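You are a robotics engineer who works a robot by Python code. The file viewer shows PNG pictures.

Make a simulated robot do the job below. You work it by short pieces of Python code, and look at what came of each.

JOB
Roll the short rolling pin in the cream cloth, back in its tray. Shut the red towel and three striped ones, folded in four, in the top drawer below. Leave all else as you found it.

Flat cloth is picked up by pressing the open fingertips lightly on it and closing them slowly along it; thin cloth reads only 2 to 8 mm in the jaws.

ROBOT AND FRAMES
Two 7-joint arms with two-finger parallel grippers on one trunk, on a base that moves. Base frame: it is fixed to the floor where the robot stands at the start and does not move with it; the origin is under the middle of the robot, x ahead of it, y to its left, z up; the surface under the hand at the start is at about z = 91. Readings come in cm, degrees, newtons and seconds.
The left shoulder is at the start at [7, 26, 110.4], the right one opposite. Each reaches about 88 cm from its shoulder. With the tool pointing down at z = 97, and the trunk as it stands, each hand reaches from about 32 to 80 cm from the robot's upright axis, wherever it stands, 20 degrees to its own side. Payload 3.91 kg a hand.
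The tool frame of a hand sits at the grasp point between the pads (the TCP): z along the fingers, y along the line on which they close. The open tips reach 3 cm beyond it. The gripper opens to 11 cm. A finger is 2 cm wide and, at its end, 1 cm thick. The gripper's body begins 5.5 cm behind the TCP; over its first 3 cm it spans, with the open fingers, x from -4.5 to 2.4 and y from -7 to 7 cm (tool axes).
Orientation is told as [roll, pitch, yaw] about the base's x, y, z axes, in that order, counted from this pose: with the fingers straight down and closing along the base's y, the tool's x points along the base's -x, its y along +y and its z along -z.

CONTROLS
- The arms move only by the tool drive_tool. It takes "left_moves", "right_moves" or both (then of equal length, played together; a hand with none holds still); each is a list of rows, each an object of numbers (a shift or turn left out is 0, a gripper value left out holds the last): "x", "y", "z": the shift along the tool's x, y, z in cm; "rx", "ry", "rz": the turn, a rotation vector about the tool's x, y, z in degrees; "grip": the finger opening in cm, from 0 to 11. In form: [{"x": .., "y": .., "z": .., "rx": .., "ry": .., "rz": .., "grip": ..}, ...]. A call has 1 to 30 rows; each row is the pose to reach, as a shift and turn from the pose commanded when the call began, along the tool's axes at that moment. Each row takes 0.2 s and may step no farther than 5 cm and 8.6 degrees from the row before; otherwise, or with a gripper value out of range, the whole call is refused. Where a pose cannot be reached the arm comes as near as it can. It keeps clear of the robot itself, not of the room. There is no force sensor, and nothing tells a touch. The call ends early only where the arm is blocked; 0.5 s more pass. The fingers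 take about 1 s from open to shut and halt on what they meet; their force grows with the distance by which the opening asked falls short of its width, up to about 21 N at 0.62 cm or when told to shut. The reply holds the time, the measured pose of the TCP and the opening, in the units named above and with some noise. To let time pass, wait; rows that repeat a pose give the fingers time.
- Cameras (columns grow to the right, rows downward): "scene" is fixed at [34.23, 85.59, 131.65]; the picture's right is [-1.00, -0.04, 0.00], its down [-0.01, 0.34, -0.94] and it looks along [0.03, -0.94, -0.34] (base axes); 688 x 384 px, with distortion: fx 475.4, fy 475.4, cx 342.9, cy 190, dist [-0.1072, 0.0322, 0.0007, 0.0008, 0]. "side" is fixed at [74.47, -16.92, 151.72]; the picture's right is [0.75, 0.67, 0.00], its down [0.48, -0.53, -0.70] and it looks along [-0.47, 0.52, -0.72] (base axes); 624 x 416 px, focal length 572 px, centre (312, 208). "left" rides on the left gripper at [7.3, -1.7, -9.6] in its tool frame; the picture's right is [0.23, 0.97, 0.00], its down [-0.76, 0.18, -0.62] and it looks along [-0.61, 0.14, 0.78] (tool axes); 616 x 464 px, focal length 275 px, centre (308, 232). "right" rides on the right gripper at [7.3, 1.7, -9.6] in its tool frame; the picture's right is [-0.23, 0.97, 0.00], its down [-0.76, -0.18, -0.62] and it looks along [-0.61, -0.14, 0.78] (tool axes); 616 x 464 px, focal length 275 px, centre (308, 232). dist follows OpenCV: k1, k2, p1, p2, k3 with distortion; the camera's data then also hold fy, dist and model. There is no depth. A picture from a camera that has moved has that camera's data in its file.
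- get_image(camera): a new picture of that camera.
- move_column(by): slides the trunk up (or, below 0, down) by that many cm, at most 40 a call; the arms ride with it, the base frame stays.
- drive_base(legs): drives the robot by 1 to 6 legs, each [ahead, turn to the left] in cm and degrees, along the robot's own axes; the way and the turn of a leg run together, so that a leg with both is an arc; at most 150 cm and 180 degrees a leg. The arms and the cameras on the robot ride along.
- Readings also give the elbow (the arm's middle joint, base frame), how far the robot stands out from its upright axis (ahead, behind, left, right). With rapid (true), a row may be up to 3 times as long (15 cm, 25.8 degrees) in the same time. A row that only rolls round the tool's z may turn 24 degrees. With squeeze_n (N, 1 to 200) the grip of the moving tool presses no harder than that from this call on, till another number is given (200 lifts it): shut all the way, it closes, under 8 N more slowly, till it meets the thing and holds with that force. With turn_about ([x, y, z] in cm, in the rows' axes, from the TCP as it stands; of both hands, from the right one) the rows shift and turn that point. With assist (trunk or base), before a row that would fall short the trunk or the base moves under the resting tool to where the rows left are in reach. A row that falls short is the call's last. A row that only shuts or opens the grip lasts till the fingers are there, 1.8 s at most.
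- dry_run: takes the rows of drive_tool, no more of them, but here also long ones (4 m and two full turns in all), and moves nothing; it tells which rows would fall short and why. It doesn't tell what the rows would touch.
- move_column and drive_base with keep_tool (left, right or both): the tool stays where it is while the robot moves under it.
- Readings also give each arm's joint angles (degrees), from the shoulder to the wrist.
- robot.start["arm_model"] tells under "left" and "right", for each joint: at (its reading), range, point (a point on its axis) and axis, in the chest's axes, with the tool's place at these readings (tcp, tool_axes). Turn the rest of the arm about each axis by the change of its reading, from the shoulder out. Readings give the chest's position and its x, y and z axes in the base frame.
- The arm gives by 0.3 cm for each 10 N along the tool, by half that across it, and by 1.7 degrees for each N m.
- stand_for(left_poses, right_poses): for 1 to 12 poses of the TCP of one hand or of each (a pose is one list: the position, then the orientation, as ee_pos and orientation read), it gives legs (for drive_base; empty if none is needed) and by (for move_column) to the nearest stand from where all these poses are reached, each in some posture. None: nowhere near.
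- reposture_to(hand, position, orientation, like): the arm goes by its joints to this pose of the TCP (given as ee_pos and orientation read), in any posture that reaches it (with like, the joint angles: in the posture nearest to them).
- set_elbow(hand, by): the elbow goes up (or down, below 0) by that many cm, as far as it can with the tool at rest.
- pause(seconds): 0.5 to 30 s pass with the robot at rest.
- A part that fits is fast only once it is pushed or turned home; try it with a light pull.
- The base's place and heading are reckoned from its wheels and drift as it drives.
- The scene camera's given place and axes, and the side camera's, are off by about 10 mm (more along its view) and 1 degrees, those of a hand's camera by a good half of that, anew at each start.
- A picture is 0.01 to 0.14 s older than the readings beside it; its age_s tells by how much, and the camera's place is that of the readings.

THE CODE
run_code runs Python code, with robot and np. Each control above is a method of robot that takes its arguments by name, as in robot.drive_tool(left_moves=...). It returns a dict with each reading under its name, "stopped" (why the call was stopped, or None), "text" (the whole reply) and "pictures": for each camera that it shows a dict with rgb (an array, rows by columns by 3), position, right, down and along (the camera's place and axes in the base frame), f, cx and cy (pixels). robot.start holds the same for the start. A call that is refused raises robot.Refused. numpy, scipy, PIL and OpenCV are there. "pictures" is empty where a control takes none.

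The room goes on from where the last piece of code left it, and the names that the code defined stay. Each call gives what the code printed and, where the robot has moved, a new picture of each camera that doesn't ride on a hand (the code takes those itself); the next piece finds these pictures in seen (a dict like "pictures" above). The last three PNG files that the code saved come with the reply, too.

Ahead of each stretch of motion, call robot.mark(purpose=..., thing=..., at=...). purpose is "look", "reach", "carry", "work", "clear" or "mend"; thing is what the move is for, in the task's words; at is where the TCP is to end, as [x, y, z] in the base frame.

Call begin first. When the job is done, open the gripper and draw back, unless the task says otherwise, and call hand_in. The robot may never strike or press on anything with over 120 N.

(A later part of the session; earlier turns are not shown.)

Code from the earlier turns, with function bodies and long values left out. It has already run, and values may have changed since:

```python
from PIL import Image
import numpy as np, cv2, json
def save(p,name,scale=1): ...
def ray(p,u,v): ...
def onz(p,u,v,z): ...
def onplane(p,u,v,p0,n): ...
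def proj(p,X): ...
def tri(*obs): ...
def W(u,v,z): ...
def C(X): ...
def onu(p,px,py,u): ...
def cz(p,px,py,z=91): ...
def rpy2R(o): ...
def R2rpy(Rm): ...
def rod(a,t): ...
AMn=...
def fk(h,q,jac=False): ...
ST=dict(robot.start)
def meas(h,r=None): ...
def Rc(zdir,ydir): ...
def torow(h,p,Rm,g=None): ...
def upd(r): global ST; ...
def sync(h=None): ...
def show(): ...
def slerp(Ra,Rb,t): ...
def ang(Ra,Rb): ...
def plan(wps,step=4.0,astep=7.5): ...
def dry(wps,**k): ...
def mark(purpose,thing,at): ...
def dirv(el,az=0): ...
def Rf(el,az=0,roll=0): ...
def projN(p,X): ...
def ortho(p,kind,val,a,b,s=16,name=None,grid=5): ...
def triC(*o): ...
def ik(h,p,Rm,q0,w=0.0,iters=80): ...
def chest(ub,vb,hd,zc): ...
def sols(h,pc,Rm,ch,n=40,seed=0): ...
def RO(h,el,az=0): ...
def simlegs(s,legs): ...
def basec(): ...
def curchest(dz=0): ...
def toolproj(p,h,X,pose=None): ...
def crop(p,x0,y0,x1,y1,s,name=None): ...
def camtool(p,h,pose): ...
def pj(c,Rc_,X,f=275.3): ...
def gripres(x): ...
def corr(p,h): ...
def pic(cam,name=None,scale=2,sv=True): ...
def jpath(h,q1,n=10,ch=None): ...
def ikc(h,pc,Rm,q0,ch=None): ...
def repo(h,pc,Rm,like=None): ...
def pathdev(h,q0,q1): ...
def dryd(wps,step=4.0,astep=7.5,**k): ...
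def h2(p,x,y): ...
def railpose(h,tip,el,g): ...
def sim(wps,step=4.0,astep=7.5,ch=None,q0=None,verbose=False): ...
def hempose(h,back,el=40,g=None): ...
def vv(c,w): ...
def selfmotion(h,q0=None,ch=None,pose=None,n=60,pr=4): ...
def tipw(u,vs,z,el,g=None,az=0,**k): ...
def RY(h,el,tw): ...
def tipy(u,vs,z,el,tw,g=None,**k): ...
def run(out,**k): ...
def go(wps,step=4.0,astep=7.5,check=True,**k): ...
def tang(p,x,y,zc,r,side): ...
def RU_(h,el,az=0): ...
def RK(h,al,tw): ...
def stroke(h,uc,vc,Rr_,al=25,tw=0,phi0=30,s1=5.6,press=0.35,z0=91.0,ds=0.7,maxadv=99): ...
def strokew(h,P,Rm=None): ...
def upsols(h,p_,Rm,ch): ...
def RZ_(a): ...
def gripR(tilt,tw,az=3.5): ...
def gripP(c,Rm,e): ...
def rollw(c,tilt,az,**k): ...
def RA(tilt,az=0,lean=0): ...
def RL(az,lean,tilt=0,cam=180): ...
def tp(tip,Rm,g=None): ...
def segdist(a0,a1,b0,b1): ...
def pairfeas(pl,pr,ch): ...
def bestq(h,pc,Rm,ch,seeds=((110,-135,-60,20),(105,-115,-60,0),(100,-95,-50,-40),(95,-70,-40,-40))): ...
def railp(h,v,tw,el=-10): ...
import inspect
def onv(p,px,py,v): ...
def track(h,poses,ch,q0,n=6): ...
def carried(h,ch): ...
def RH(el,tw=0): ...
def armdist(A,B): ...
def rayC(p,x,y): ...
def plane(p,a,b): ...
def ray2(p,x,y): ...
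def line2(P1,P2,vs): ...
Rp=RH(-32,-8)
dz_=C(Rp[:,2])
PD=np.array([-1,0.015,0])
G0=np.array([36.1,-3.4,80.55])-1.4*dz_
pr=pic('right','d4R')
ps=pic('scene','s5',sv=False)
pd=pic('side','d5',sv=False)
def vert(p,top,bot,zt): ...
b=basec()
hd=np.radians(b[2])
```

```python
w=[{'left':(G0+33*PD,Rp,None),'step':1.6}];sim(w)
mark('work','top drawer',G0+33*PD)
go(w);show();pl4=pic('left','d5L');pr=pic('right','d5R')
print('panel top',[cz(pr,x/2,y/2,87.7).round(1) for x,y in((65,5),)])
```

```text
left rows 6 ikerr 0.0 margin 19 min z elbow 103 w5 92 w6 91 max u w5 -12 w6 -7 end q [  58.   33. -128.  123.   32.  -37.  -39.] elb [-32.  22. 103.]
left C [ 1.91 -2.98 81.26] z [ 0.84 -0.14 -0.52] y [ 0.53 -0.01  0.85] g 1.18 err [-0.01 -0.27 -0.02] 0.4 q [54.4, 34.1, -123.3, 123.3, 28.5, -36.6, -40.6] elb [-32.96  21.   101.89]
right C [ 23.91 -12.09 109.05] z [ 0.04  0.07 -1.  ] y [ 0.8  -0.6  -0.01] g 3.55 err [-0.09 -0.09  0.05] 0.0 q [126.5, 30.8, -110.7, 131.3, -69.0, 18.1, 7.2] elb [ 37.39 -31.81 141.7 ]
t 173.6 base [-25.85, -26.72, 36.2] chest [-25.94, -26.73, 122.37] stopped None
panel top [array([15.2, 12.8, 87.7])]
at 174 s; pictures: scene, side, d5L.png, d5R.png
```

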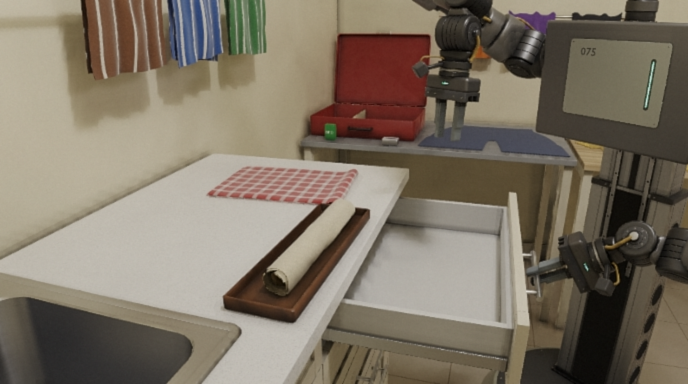

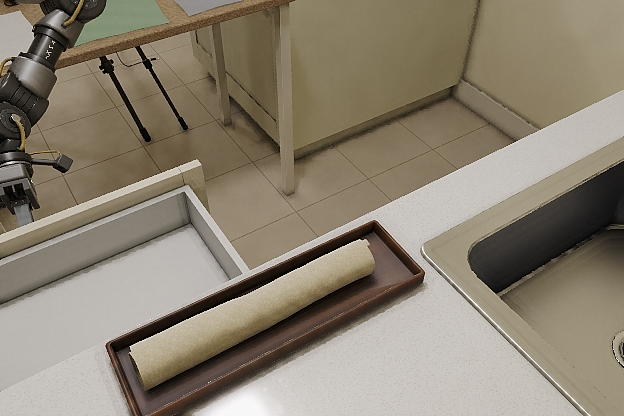

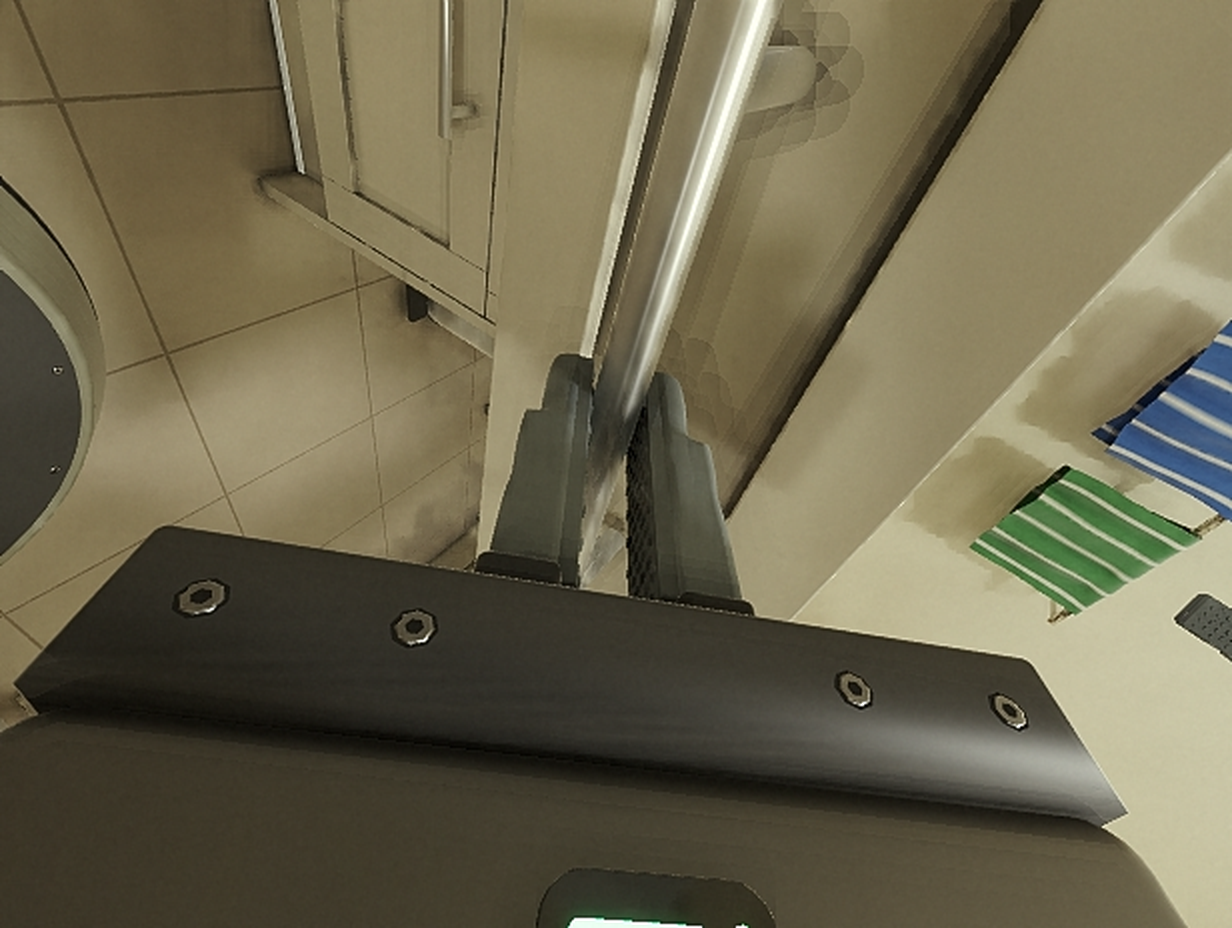

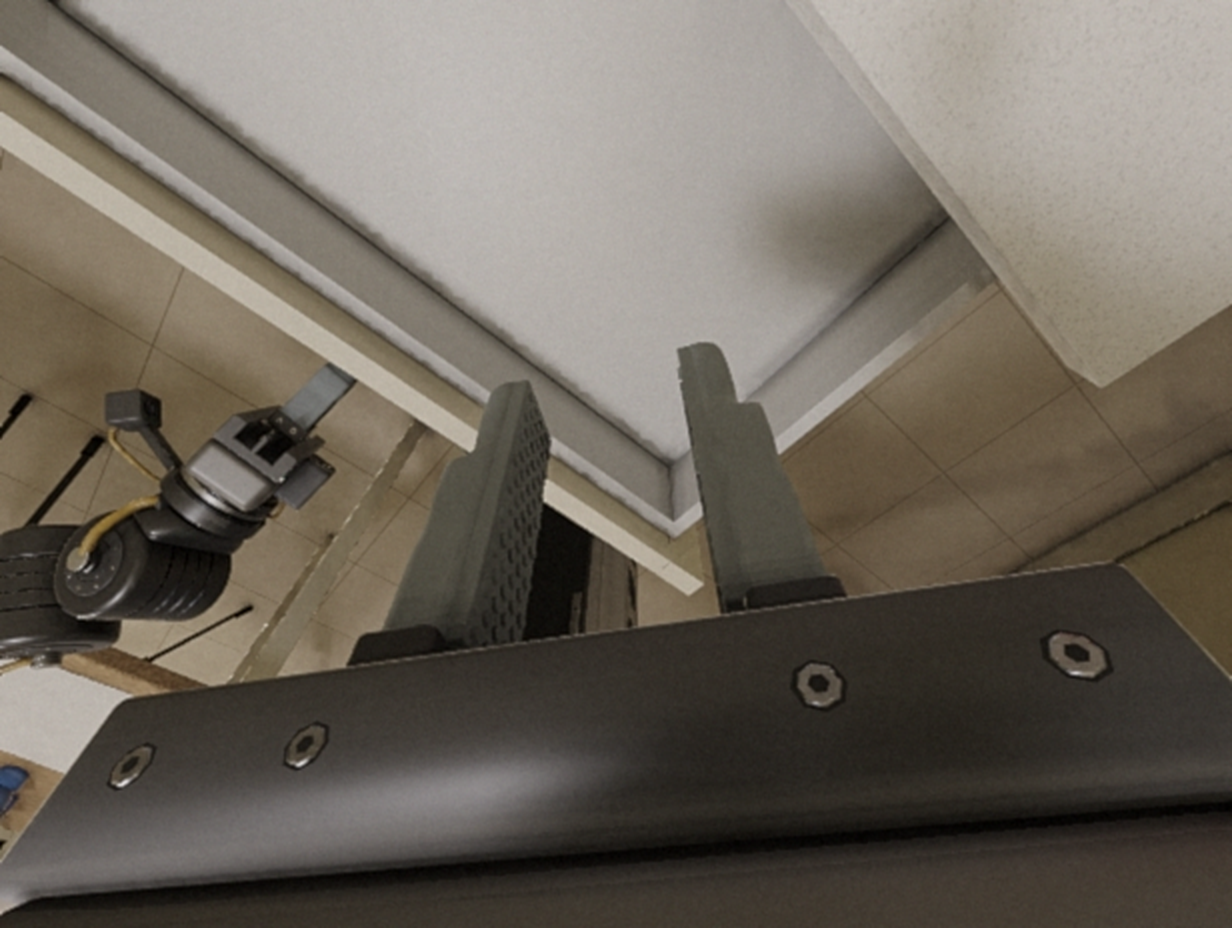

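```python
print(vert(pr,(670/2,520/2),(668/2,465/2),85),cz(pr,690/2,594/2,87.7).round(1),cz(pr,703/2,583/2,87.7).round(1),cz(pr,55/2,3/2,77.5).round(1),cz(pr,945/2,218/2,77.5).round(1))
def relp(pc,Rm,chA,chB):
    "the pose that, held at chest chB, becomes (pc,Rm) when the robot stands at chA"
    T=chB[1]@chA[1].T;return C(chB[0]+T@(W(*pc)-chA[0])),T@Rm
def chnow(): return chest(*basec(),ST['chest position'][2])
legA=[26,-50];bA=simlegs(basec(),[legA]);chA=chest(*bA,122.3);print(bA)
Lh=relp([70.5,-12.5,106],RL(4,0,15),chA,chnow());Rh=relp([50,-15,106],RL(4,0,9),chA,chnow());print(Lh[0],Rh[0])
G1=G0+33*PD
w=[{'left':(G1,Rp,3.4)},{'left':(G1-3.6*dz_,Rp,None)},{'left':(G1-3.6*dz_+[-0.5,5,12],slerp(Rp,Lh[1],0.25),None)},
   {'left':(Lh[0],Lh[1],3.4),'right':(Rh[0],Rh[1],3.4)}]
def sim2(wps,step=4.0,astep=7.5,ch=None,q0=None):
    out=plan(wps,step,astep);o,Rb=ch or curchest();P={}
    n=len(list(out.values())[0])
    for h in('left','right'):
        q=np.array((q0 or {}).get(h,ST[h+'_joint angles']),float);L=[];em=0;mg=999;m=AMn[h]
        for i in range(n):
            if h in out:
                p,Rm,g=out[h][i];q,e=ik(h,Rb.T@(p-o),Rb.T@Rm,q);em=max(em,e)
            pp,RR,pts=fk(h,q);L.append(np.vstack([[C(o+Rb@x) for x in pts],C(o+Rb@pp)]));mg=min(mg,np.minimum(q-m['rg'][:,0],m['rg'][:,1]-q).min())
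        P[h]=np.array(L);print(h,'n',n,'err %.1f margin %.0f'%(em,mg),'minz elb %.0f w5 %.0f'%(P[h][:,3,2].min(),P[h][:,4,2].min()),'end',q.round().astype(int),'elb',P[h][-1,3].round())
    print('arm dist',[round(armdist(a,b)) for a,b in zip(P['left'],P['right'])])
sim2(w);print(dryd(w))
```

```text
(array([  9.8, -29. ,  85. ]), array([ 10. , -29.2,  77.4])) [  6.8 -33.9  87.7] [  8.4 -33.7  87.7] [10.3 20.2 77.5] [ 37.3 -29.3  77.5]
[  4.69 -21.35   1.6 ]
[ 17.7   23.48 106.07] [  6.43   6.16 106.07]
left n 14 err 0.0 margin 0 minz elb 102 w5 92 end [ 124   -7 -147   75  -35   31    1] elb [ -9.  10. 141.]
right n 14 err 0.0 margin 13 minz elb 140 w5 132 end [ 120   -8 -107  100  -66   16   16] elb [ 21. -13. 140.]
arm dist [37, 37, 36, 34, 33, 33, 29, 25, 21, 19, 17, 16, 14, 12]
(14, 'every row is in reach')
at 174 s; pictures: scene, side
```

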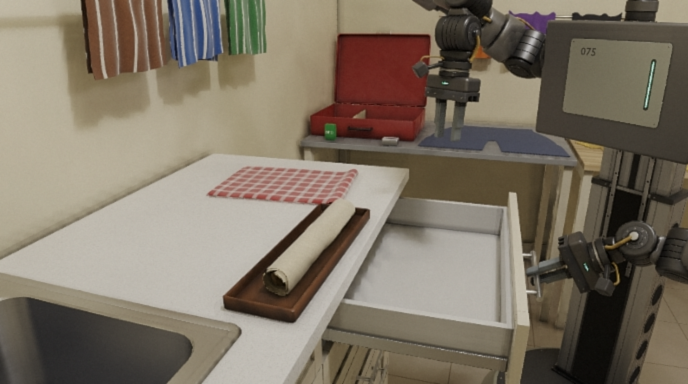

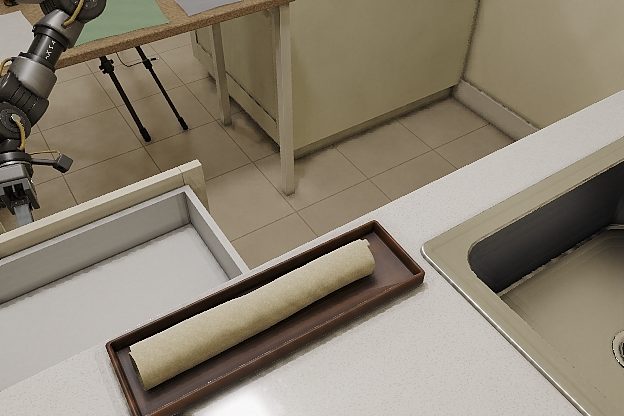

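```python
mark('clear','top drawer',w[2]['left'][0])
ok=go(w[:3])
mark('reach','red towel',[70.5,-12.5,106])
ok=ok and go(w[3:]);show()
```

```text
left C [ 17.65  23.46 106.07] z [ 0.15  0.21 -0.97] y [ 0.81 -0.59 -0.  ] g 3.37 err [-0.04 -0.02 -0.  ] 0.1 q [116.2, -1.2, -127.0, 70.6, -58.3, 22.2, -13.4] elb [ -9.82  14.2  137.4 ]
right C [  6.38   6.12 106.06] z [ 0.09  0.13 -0.99] y [ 0.81 -0.59  0.  ] g 3.4 err [-0.05 -0.04 -0.01] 0.2 q [119.9, -8.1, -107.2, 100.7, -66.2, 16.6, 17.0] elb [ 20.58 -12.59 140.  ]
t 178.4 base [-25.85, -26.72, 36.2] chest [-25.87, -26.67, 122.34] stopped None
at 178 s; pictures: scene, side
```

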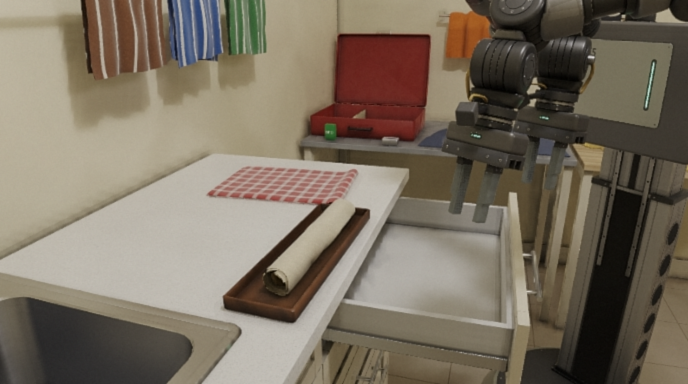

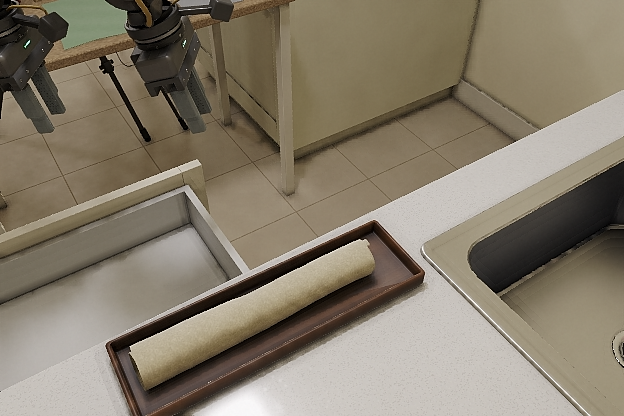

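```python
pe=pic('left','e0L',sv=False)
r=upd(robot.drive_base(legs=[legA]));sync();print(basec());show()
pl=pic('left','e1L');pr=pic('right','e1R')
a=ortho(pl,'top',91.4,(-30,6),(40,86),16);b=ortho(pr,'top',91.4,(-30,6),(40,86),16);Image.fromarray(np.hstack([a,b])).save('o.png')
```

```text
[  4.71 -21.29   2.7 ]
left C [ 70.49 -11.83 106.02] z [ 0.26  0.02 -0.97] y [ 0.08 -1.   -0.  ] g 3.37 err [0. 0. 0.] 0.0 q [116.2, -1.1, -126.9, 70.8, -58.4, 22.0, -13.3] elb [ 45.54   3.   137.4 ]
right C [ 50.06 -14.61 106.05] z [ 0.16  0.01 -0.99] y [ 0.08 -1.    0.  ] g 3.4 err [0. 0. 0.] 0.0 q [119.9, -8.1, -107.1, 100.7, -66.2, 16.6, 16.9] elb [ 45.1  -37.57 140.  ]
t 181.5 base [-1.11, -21.78, -12.7] chest [-0.98, -22.06, 122.34] stopped None
at 182 s; pictures: scene, side, e1L.png, e1R.png, o.png
```

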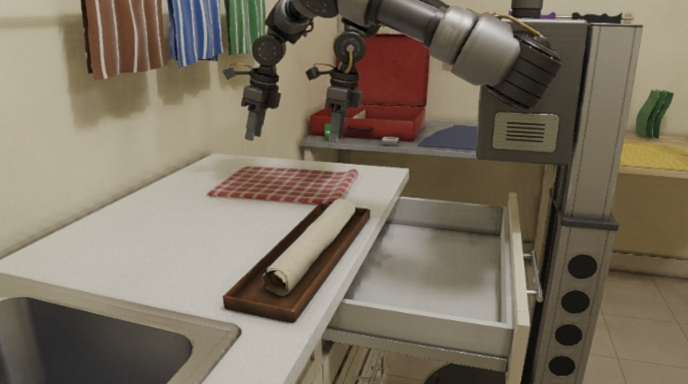

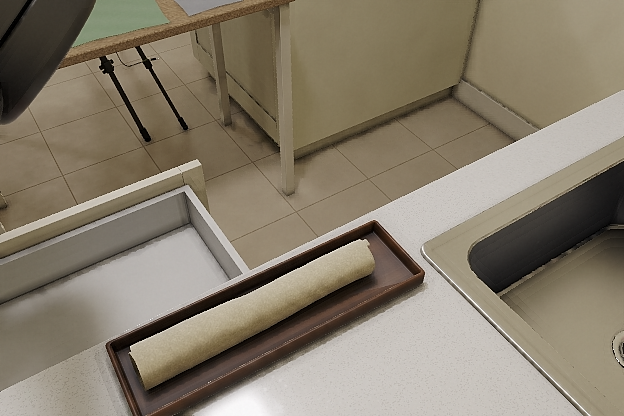

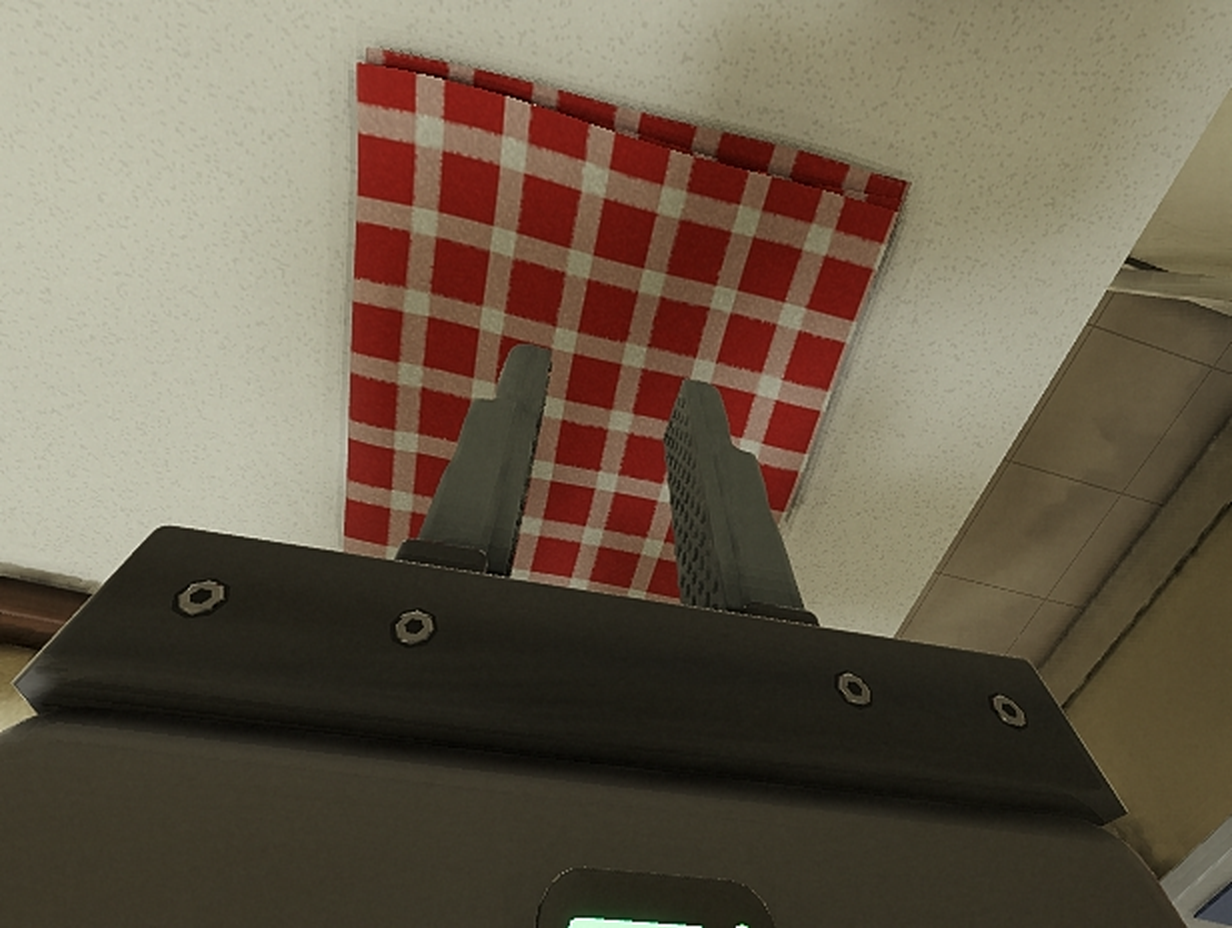

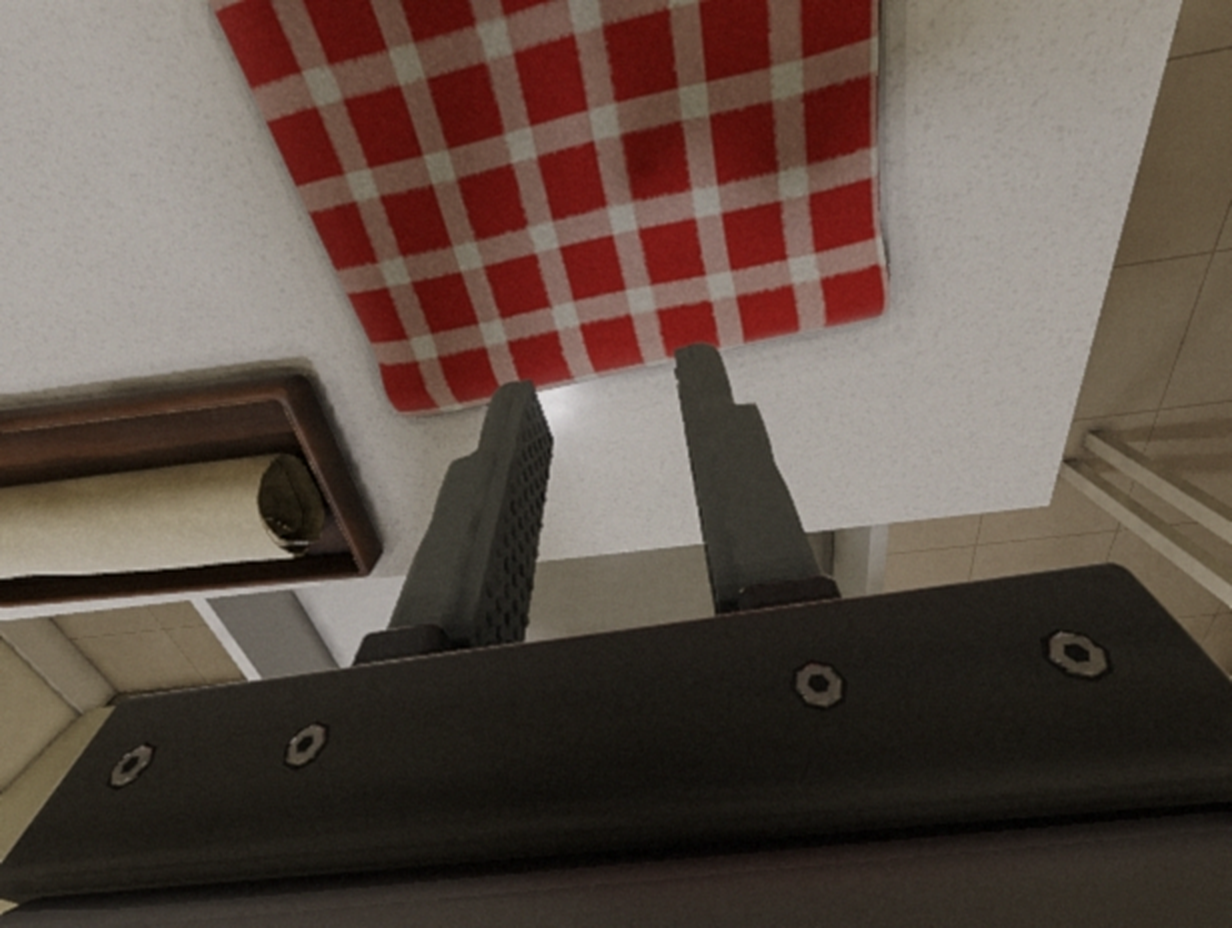

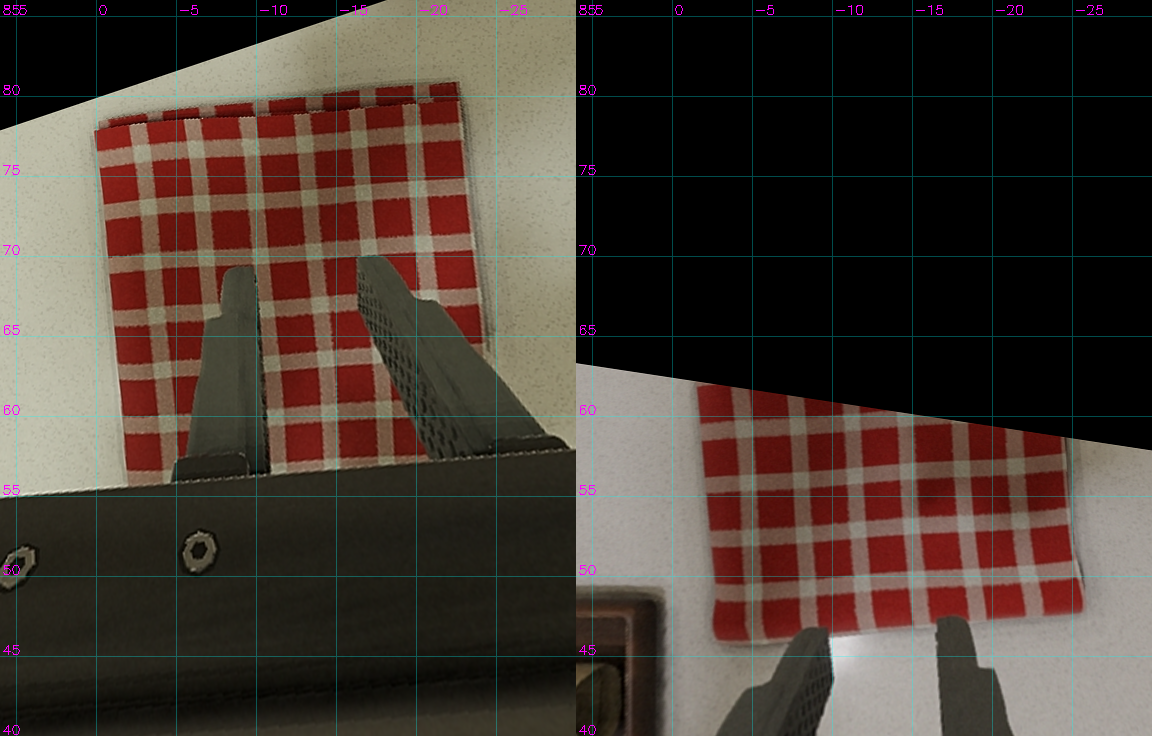

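```python
AZ=5.05;Rl=RL(AZ,0,16);Rr=RL(AZ,0,10)
Tf=np.array([73.0,-11.85]);Tn=np.array([51.0,-13.8])
def red(zl,zr,g=None,**k): return dict({'left':tp([*Tf,zl],Rl,g),'right':tp([*Tn,zr],Rr,g)},**k)
w=[red(93.5,93.5,4.8),red(91.9,91.85,None,step=1.0),red(91.32,91.26,None,step=0.3)]
sim2(w);print(dryd(w))
mark('reach','red towel',w[-1]['left'][0])
go(w);show()
pl=pic('left','e2L');pr=pic('right','e2R')
```

```text
left n 7 err 0.0 margin 16 minz elb 129 w5 119 end [ 103   -3 -131   65  -52   14  -14] elb [ 48.   2. 129.]
right n 7 err 0.0 margin 10 minz elb 132 w5 120 end [ 107  -13 -116   98  -61    3   17] elb [ 48. -35. 132.]
arm dist [14, 14, 14, 14, 14, 14, 14]
(7, 'every row is in reach')
left C [ 72.1  -11.94  94.55] z [ 0.28  0.02 -0.96] y [ 0.08 -1.    0.  ] g 4.85 err [-0.08 -0.02  0.35] 0.3 q [102.3, -2.5, -127.5, 63.8, -54.8, 11.7, -16.2] elb [ 48.13   2.26 128.6 ]
right C [ 50.4  -13.78  94.47] z [ 0.17  0.02 -0.98] y [ 0.09 -1.   -0.  ] g 4.77 err [-0.08  0.06  0.26] 0.2 q [106.7, -12.2, -115.4, 97.5, -62.1, 2.9, 16.3] elb [ 47.7  -34.99 131.6 ]
t 183.4 base [-1.12, -21.78, -12.7] chest [-1.12, -21.99, 122.38] stopped None
at 183 s; pictures: scene, side, e2L.png, e2R.png
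```

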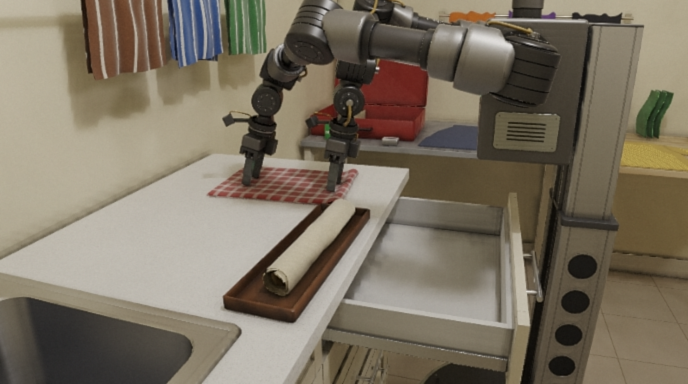

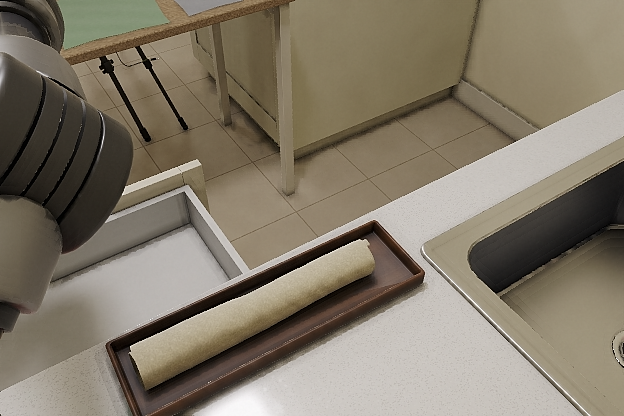

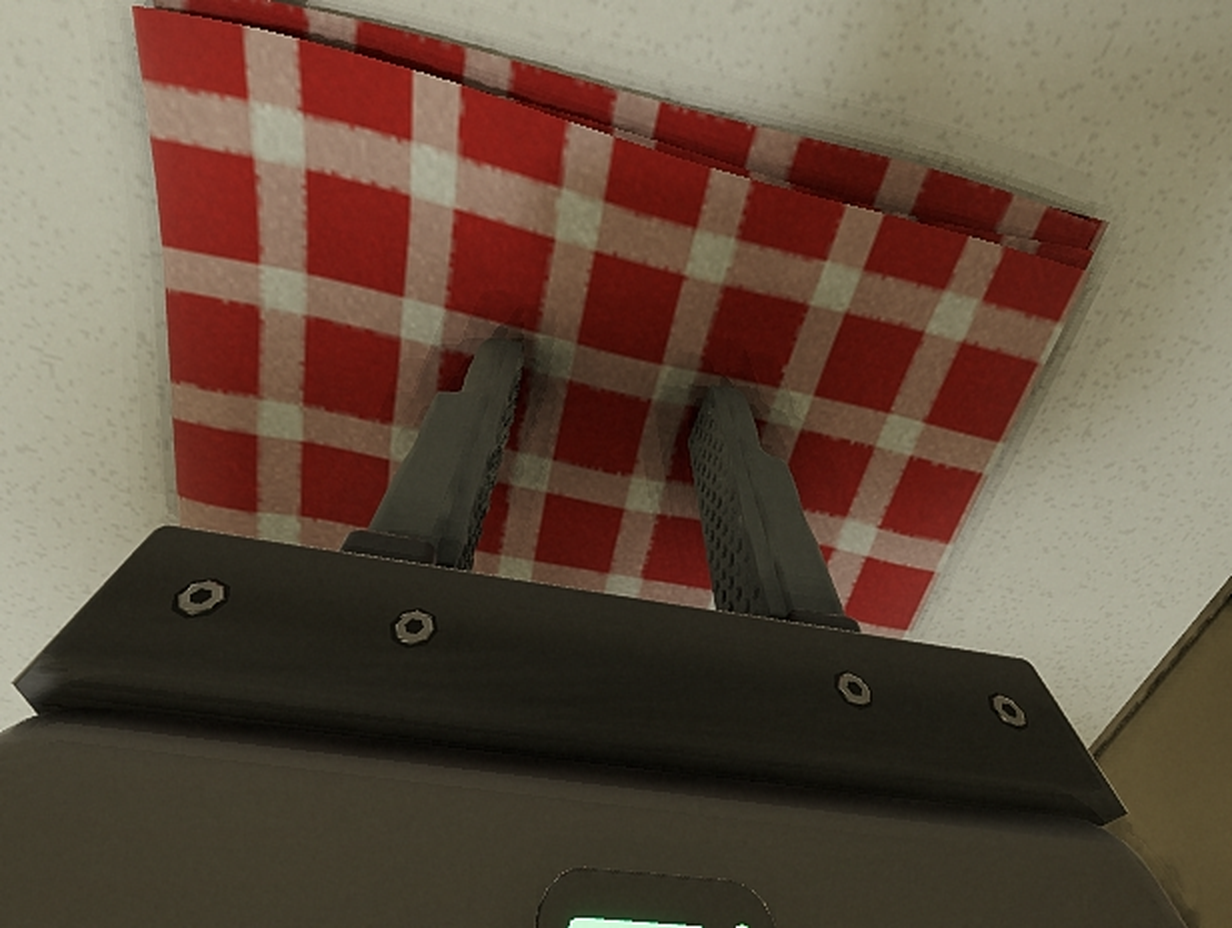

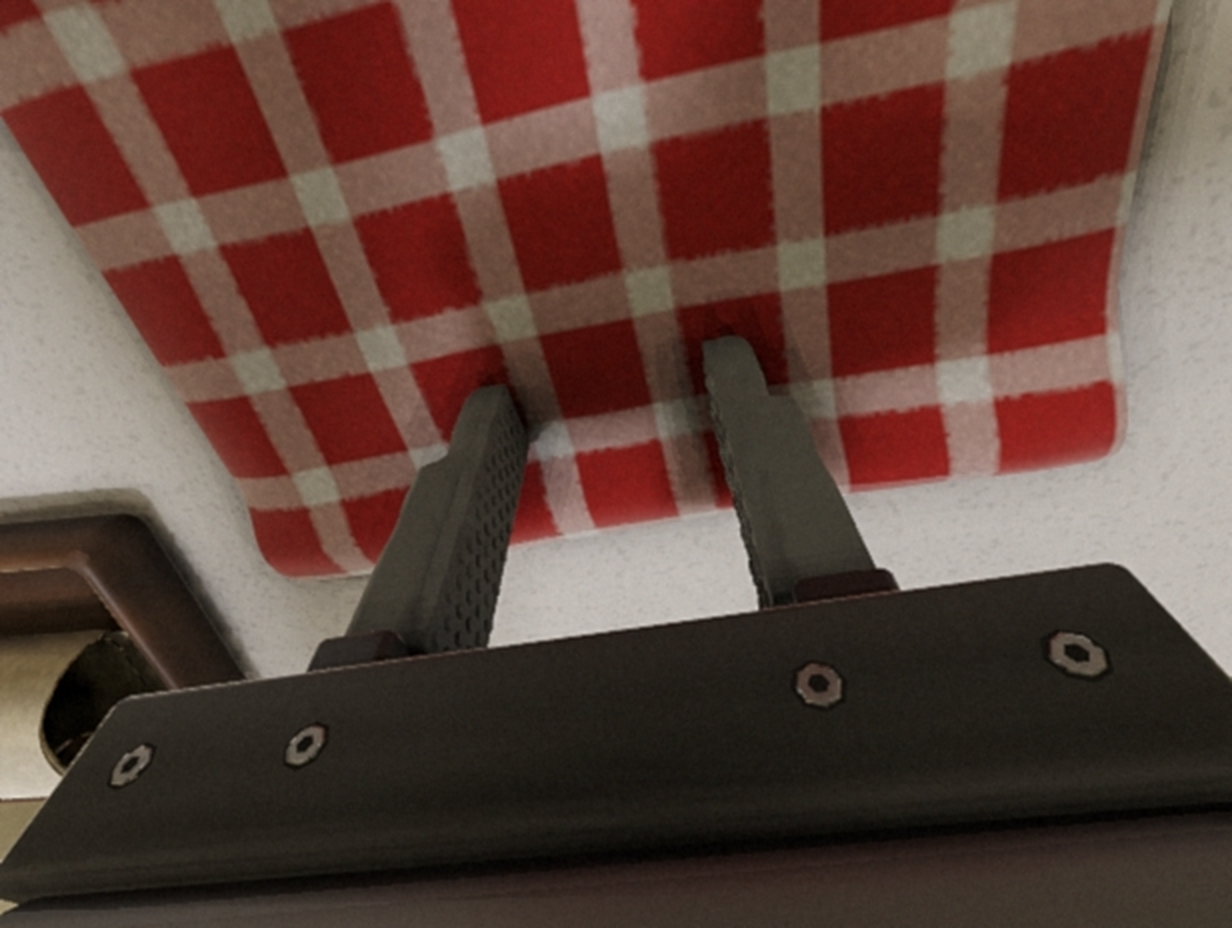

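```python
ok=go([red(91.42,91.28,0.6,n=9),red(91.5,91.36,0.0,n=2)]);show()
pl=pic('left','e3L');pr=pic('right','e3R')
```

```text
left C [ 72.06 -11.94  94.56] z [ 0.27  0.02 -0.96] y [ 0.09 -1.    0.  ] g 0.22 err [-0.12 -0.02  0.18] 0.1 q [102.3, -2.5, -127.4, 63.7, -55.0, 12.0, -16.3] elb [ 48.13   2.26 128.6 ]
right C [ 50.4  -13.8   94.49] z [ 0.17  0.01 -0.99] y [ 0.08 -1.    0.  ] g 0.33 err [-0.08  0.05  0.18] 0.3 q [106.7, -12.2, -115.2, 97.4, -62.4, 3.2, 16.5] elb [ 47.7  -34.99 131.6 ]
t 188.0 base [-1.12, -21.78, -12.7] chest [-1.1, -22.0, 122.35] stopped None
at 188 s; pictures: scene, side, e3L.png, e3R.png
```

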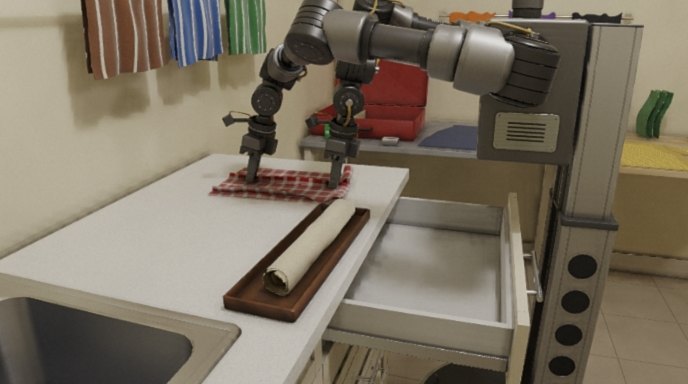

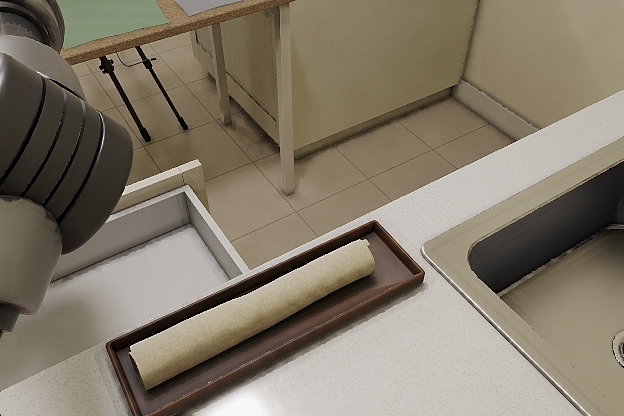

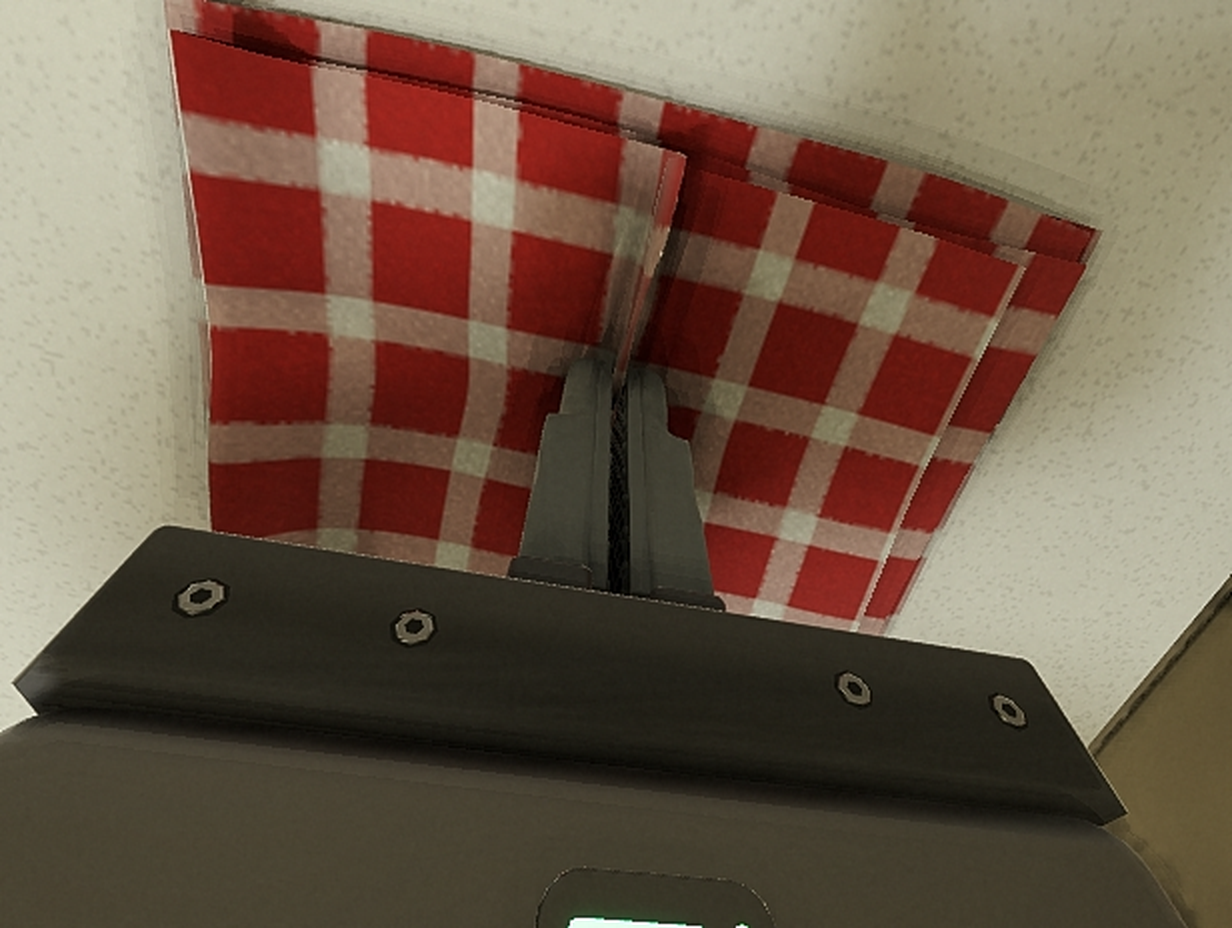

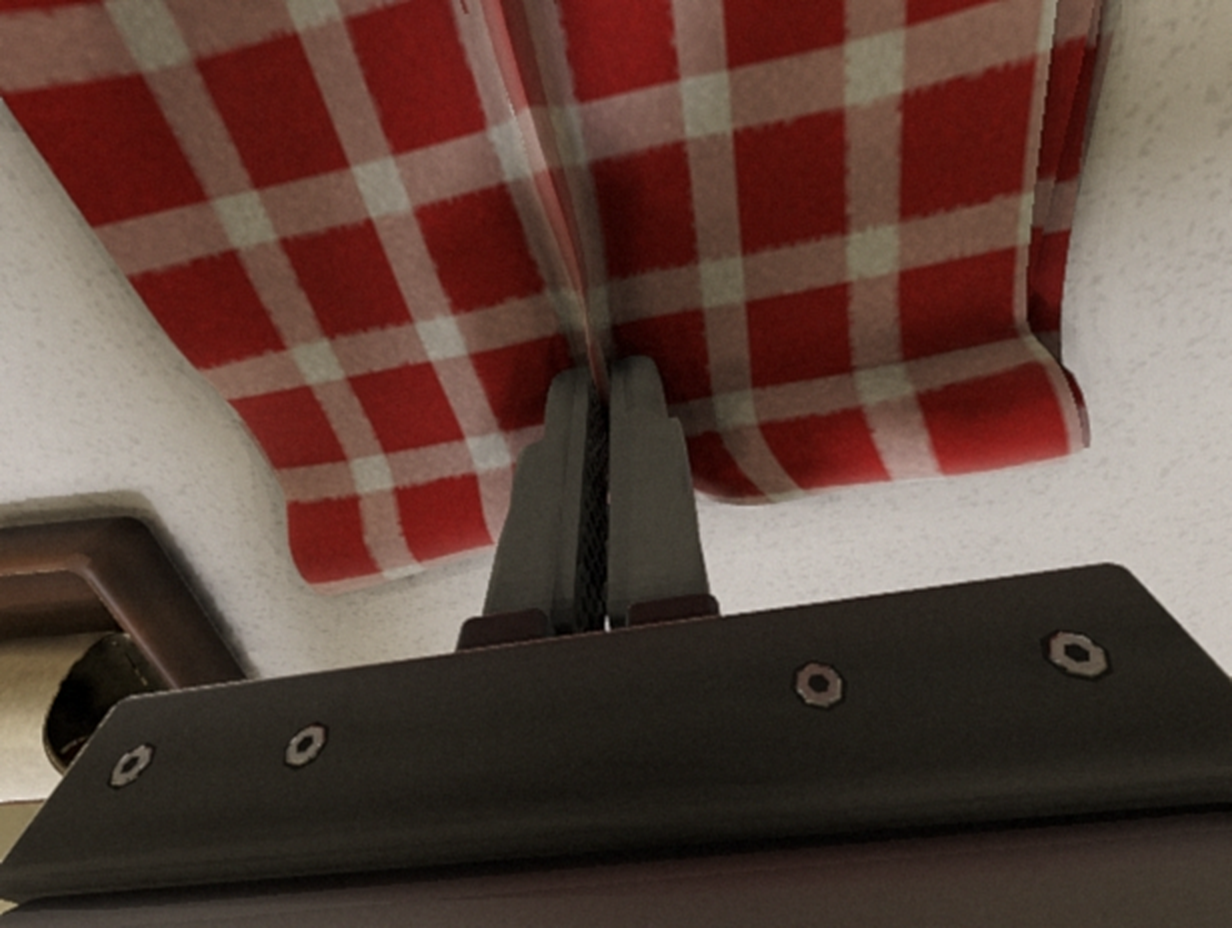

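```python
crop(pl,440,80,580,220,8,'c1');crop(pr,480,0,580,240,5,'c2');crop(pl,70,0,210,140,8,'c3')
```

```text
at 188 s; pictures: c1.png, c2.png, c3.png
```

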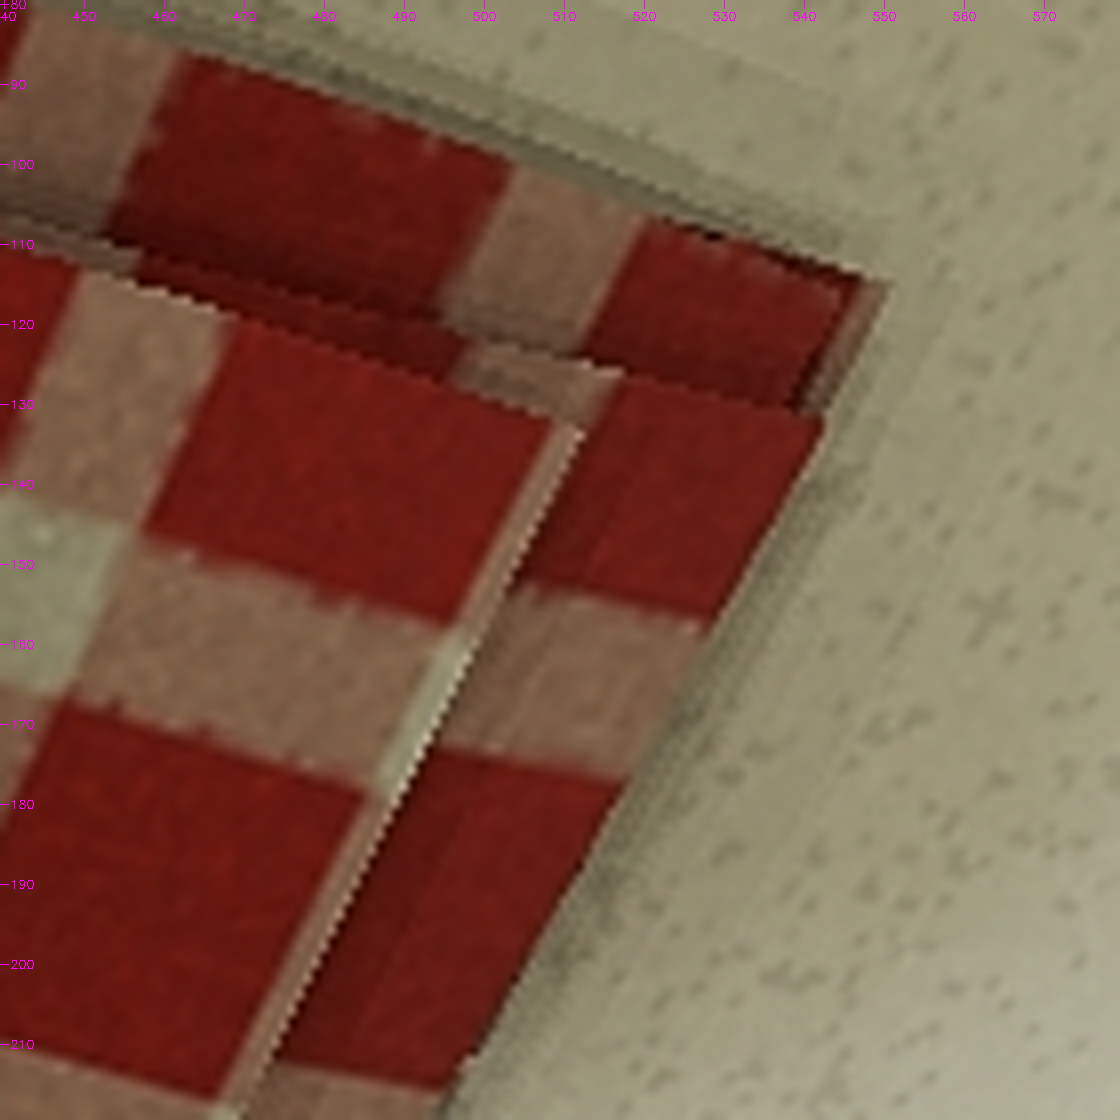

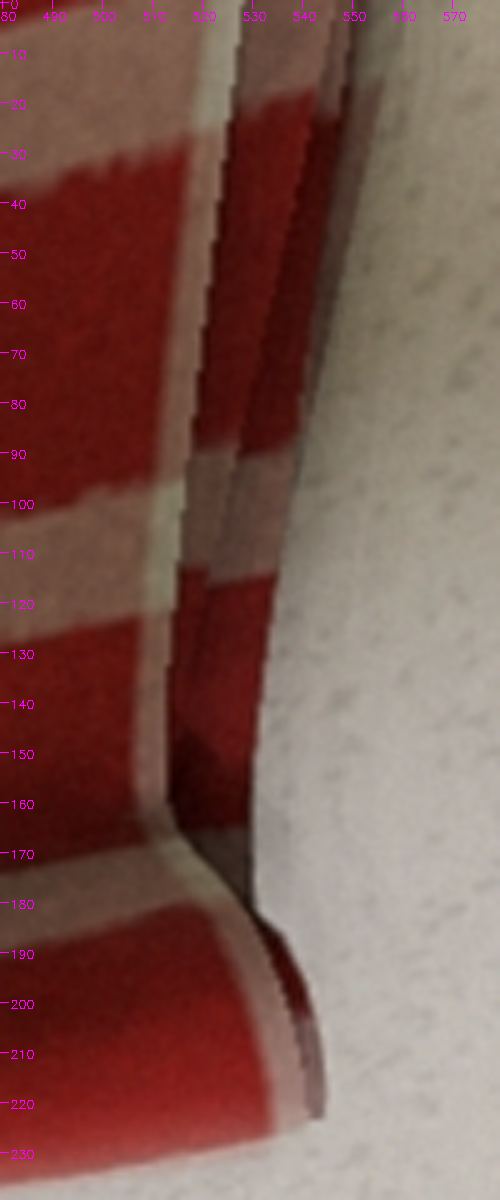

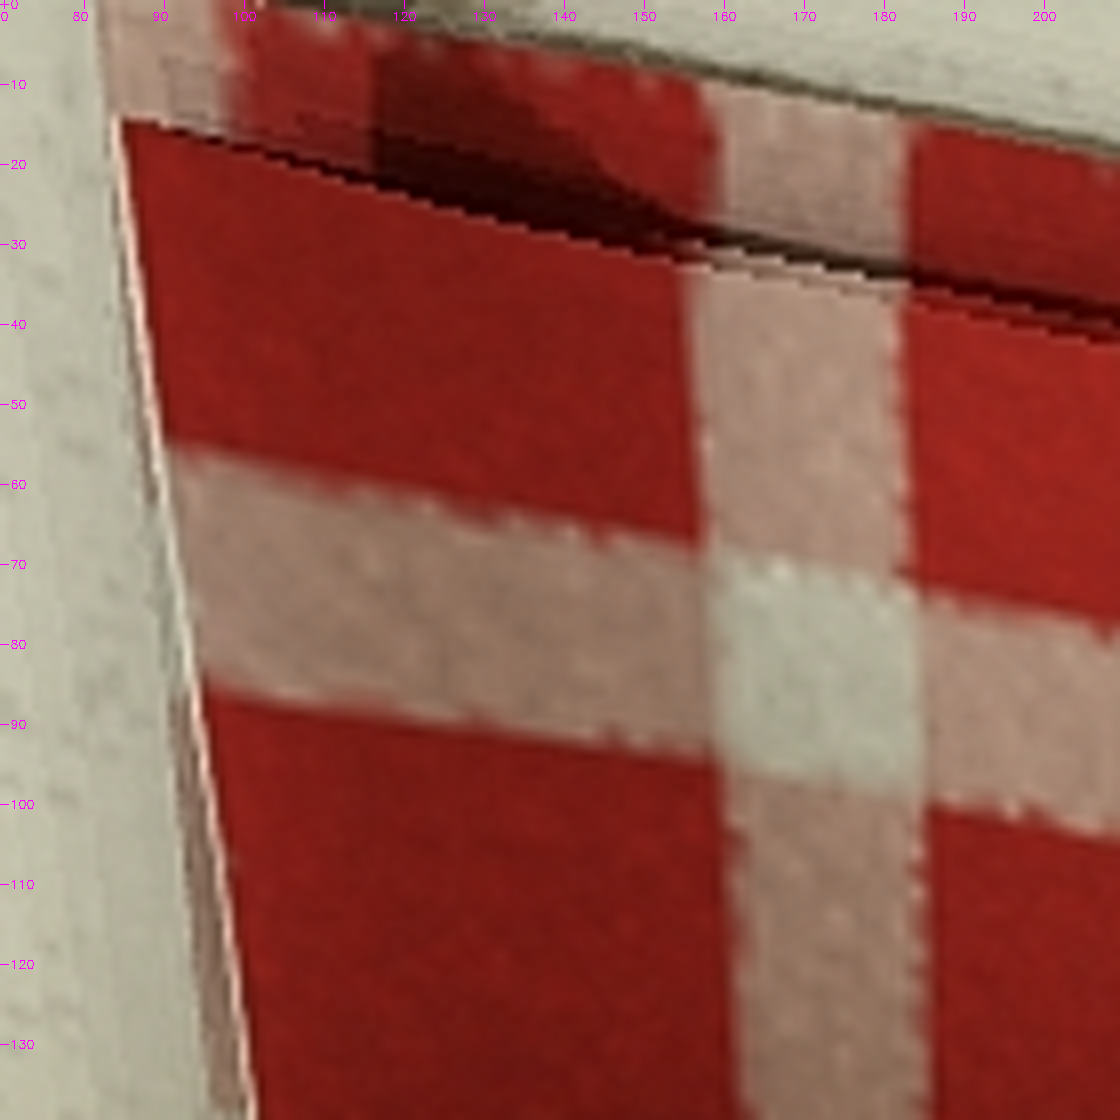

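```python
mark('mend','red towel',red(91.45,91.32)['left'][0])
ok=go([red(91.45,91.32,0.8,n=1),red(91.45,91.32,4.9,n=7)]);show()
pl=pic('left','e4L');pr=pic('right','e4R')
```

```text
left C [ 72.08 -11.91  94.56] z [ 0.28  0.02 -0.96] y [ 0.09 -1.    0.  ] g 4.81 err [-0.1   0.02  0.23] 0.2 q [102.3, -2.4, -127.3, 63.8, -54.9, 11.7, -16.3] elb [ 48.13   2.26 128.5 ]
right C [ 50.36 -13.79  94.47] z [ 0.18  0.02 -0.98] y [ 0.09 -1.   -0.  ] g 4.77 err [-0.12  0.05  0.2 ] 0.2 q [106.7, -12.1, -115.2, 97.7, -62.3, 2.7, 16.5] elb [ 47.73 -35.08 131.5 ]
t 190.4 base [-1.12, -21.78, -12.7] chest [-1.11, -21.95, 122.36] stopped None
at 190 s; pictures: scene, side, e4L.png, e4R.png
```

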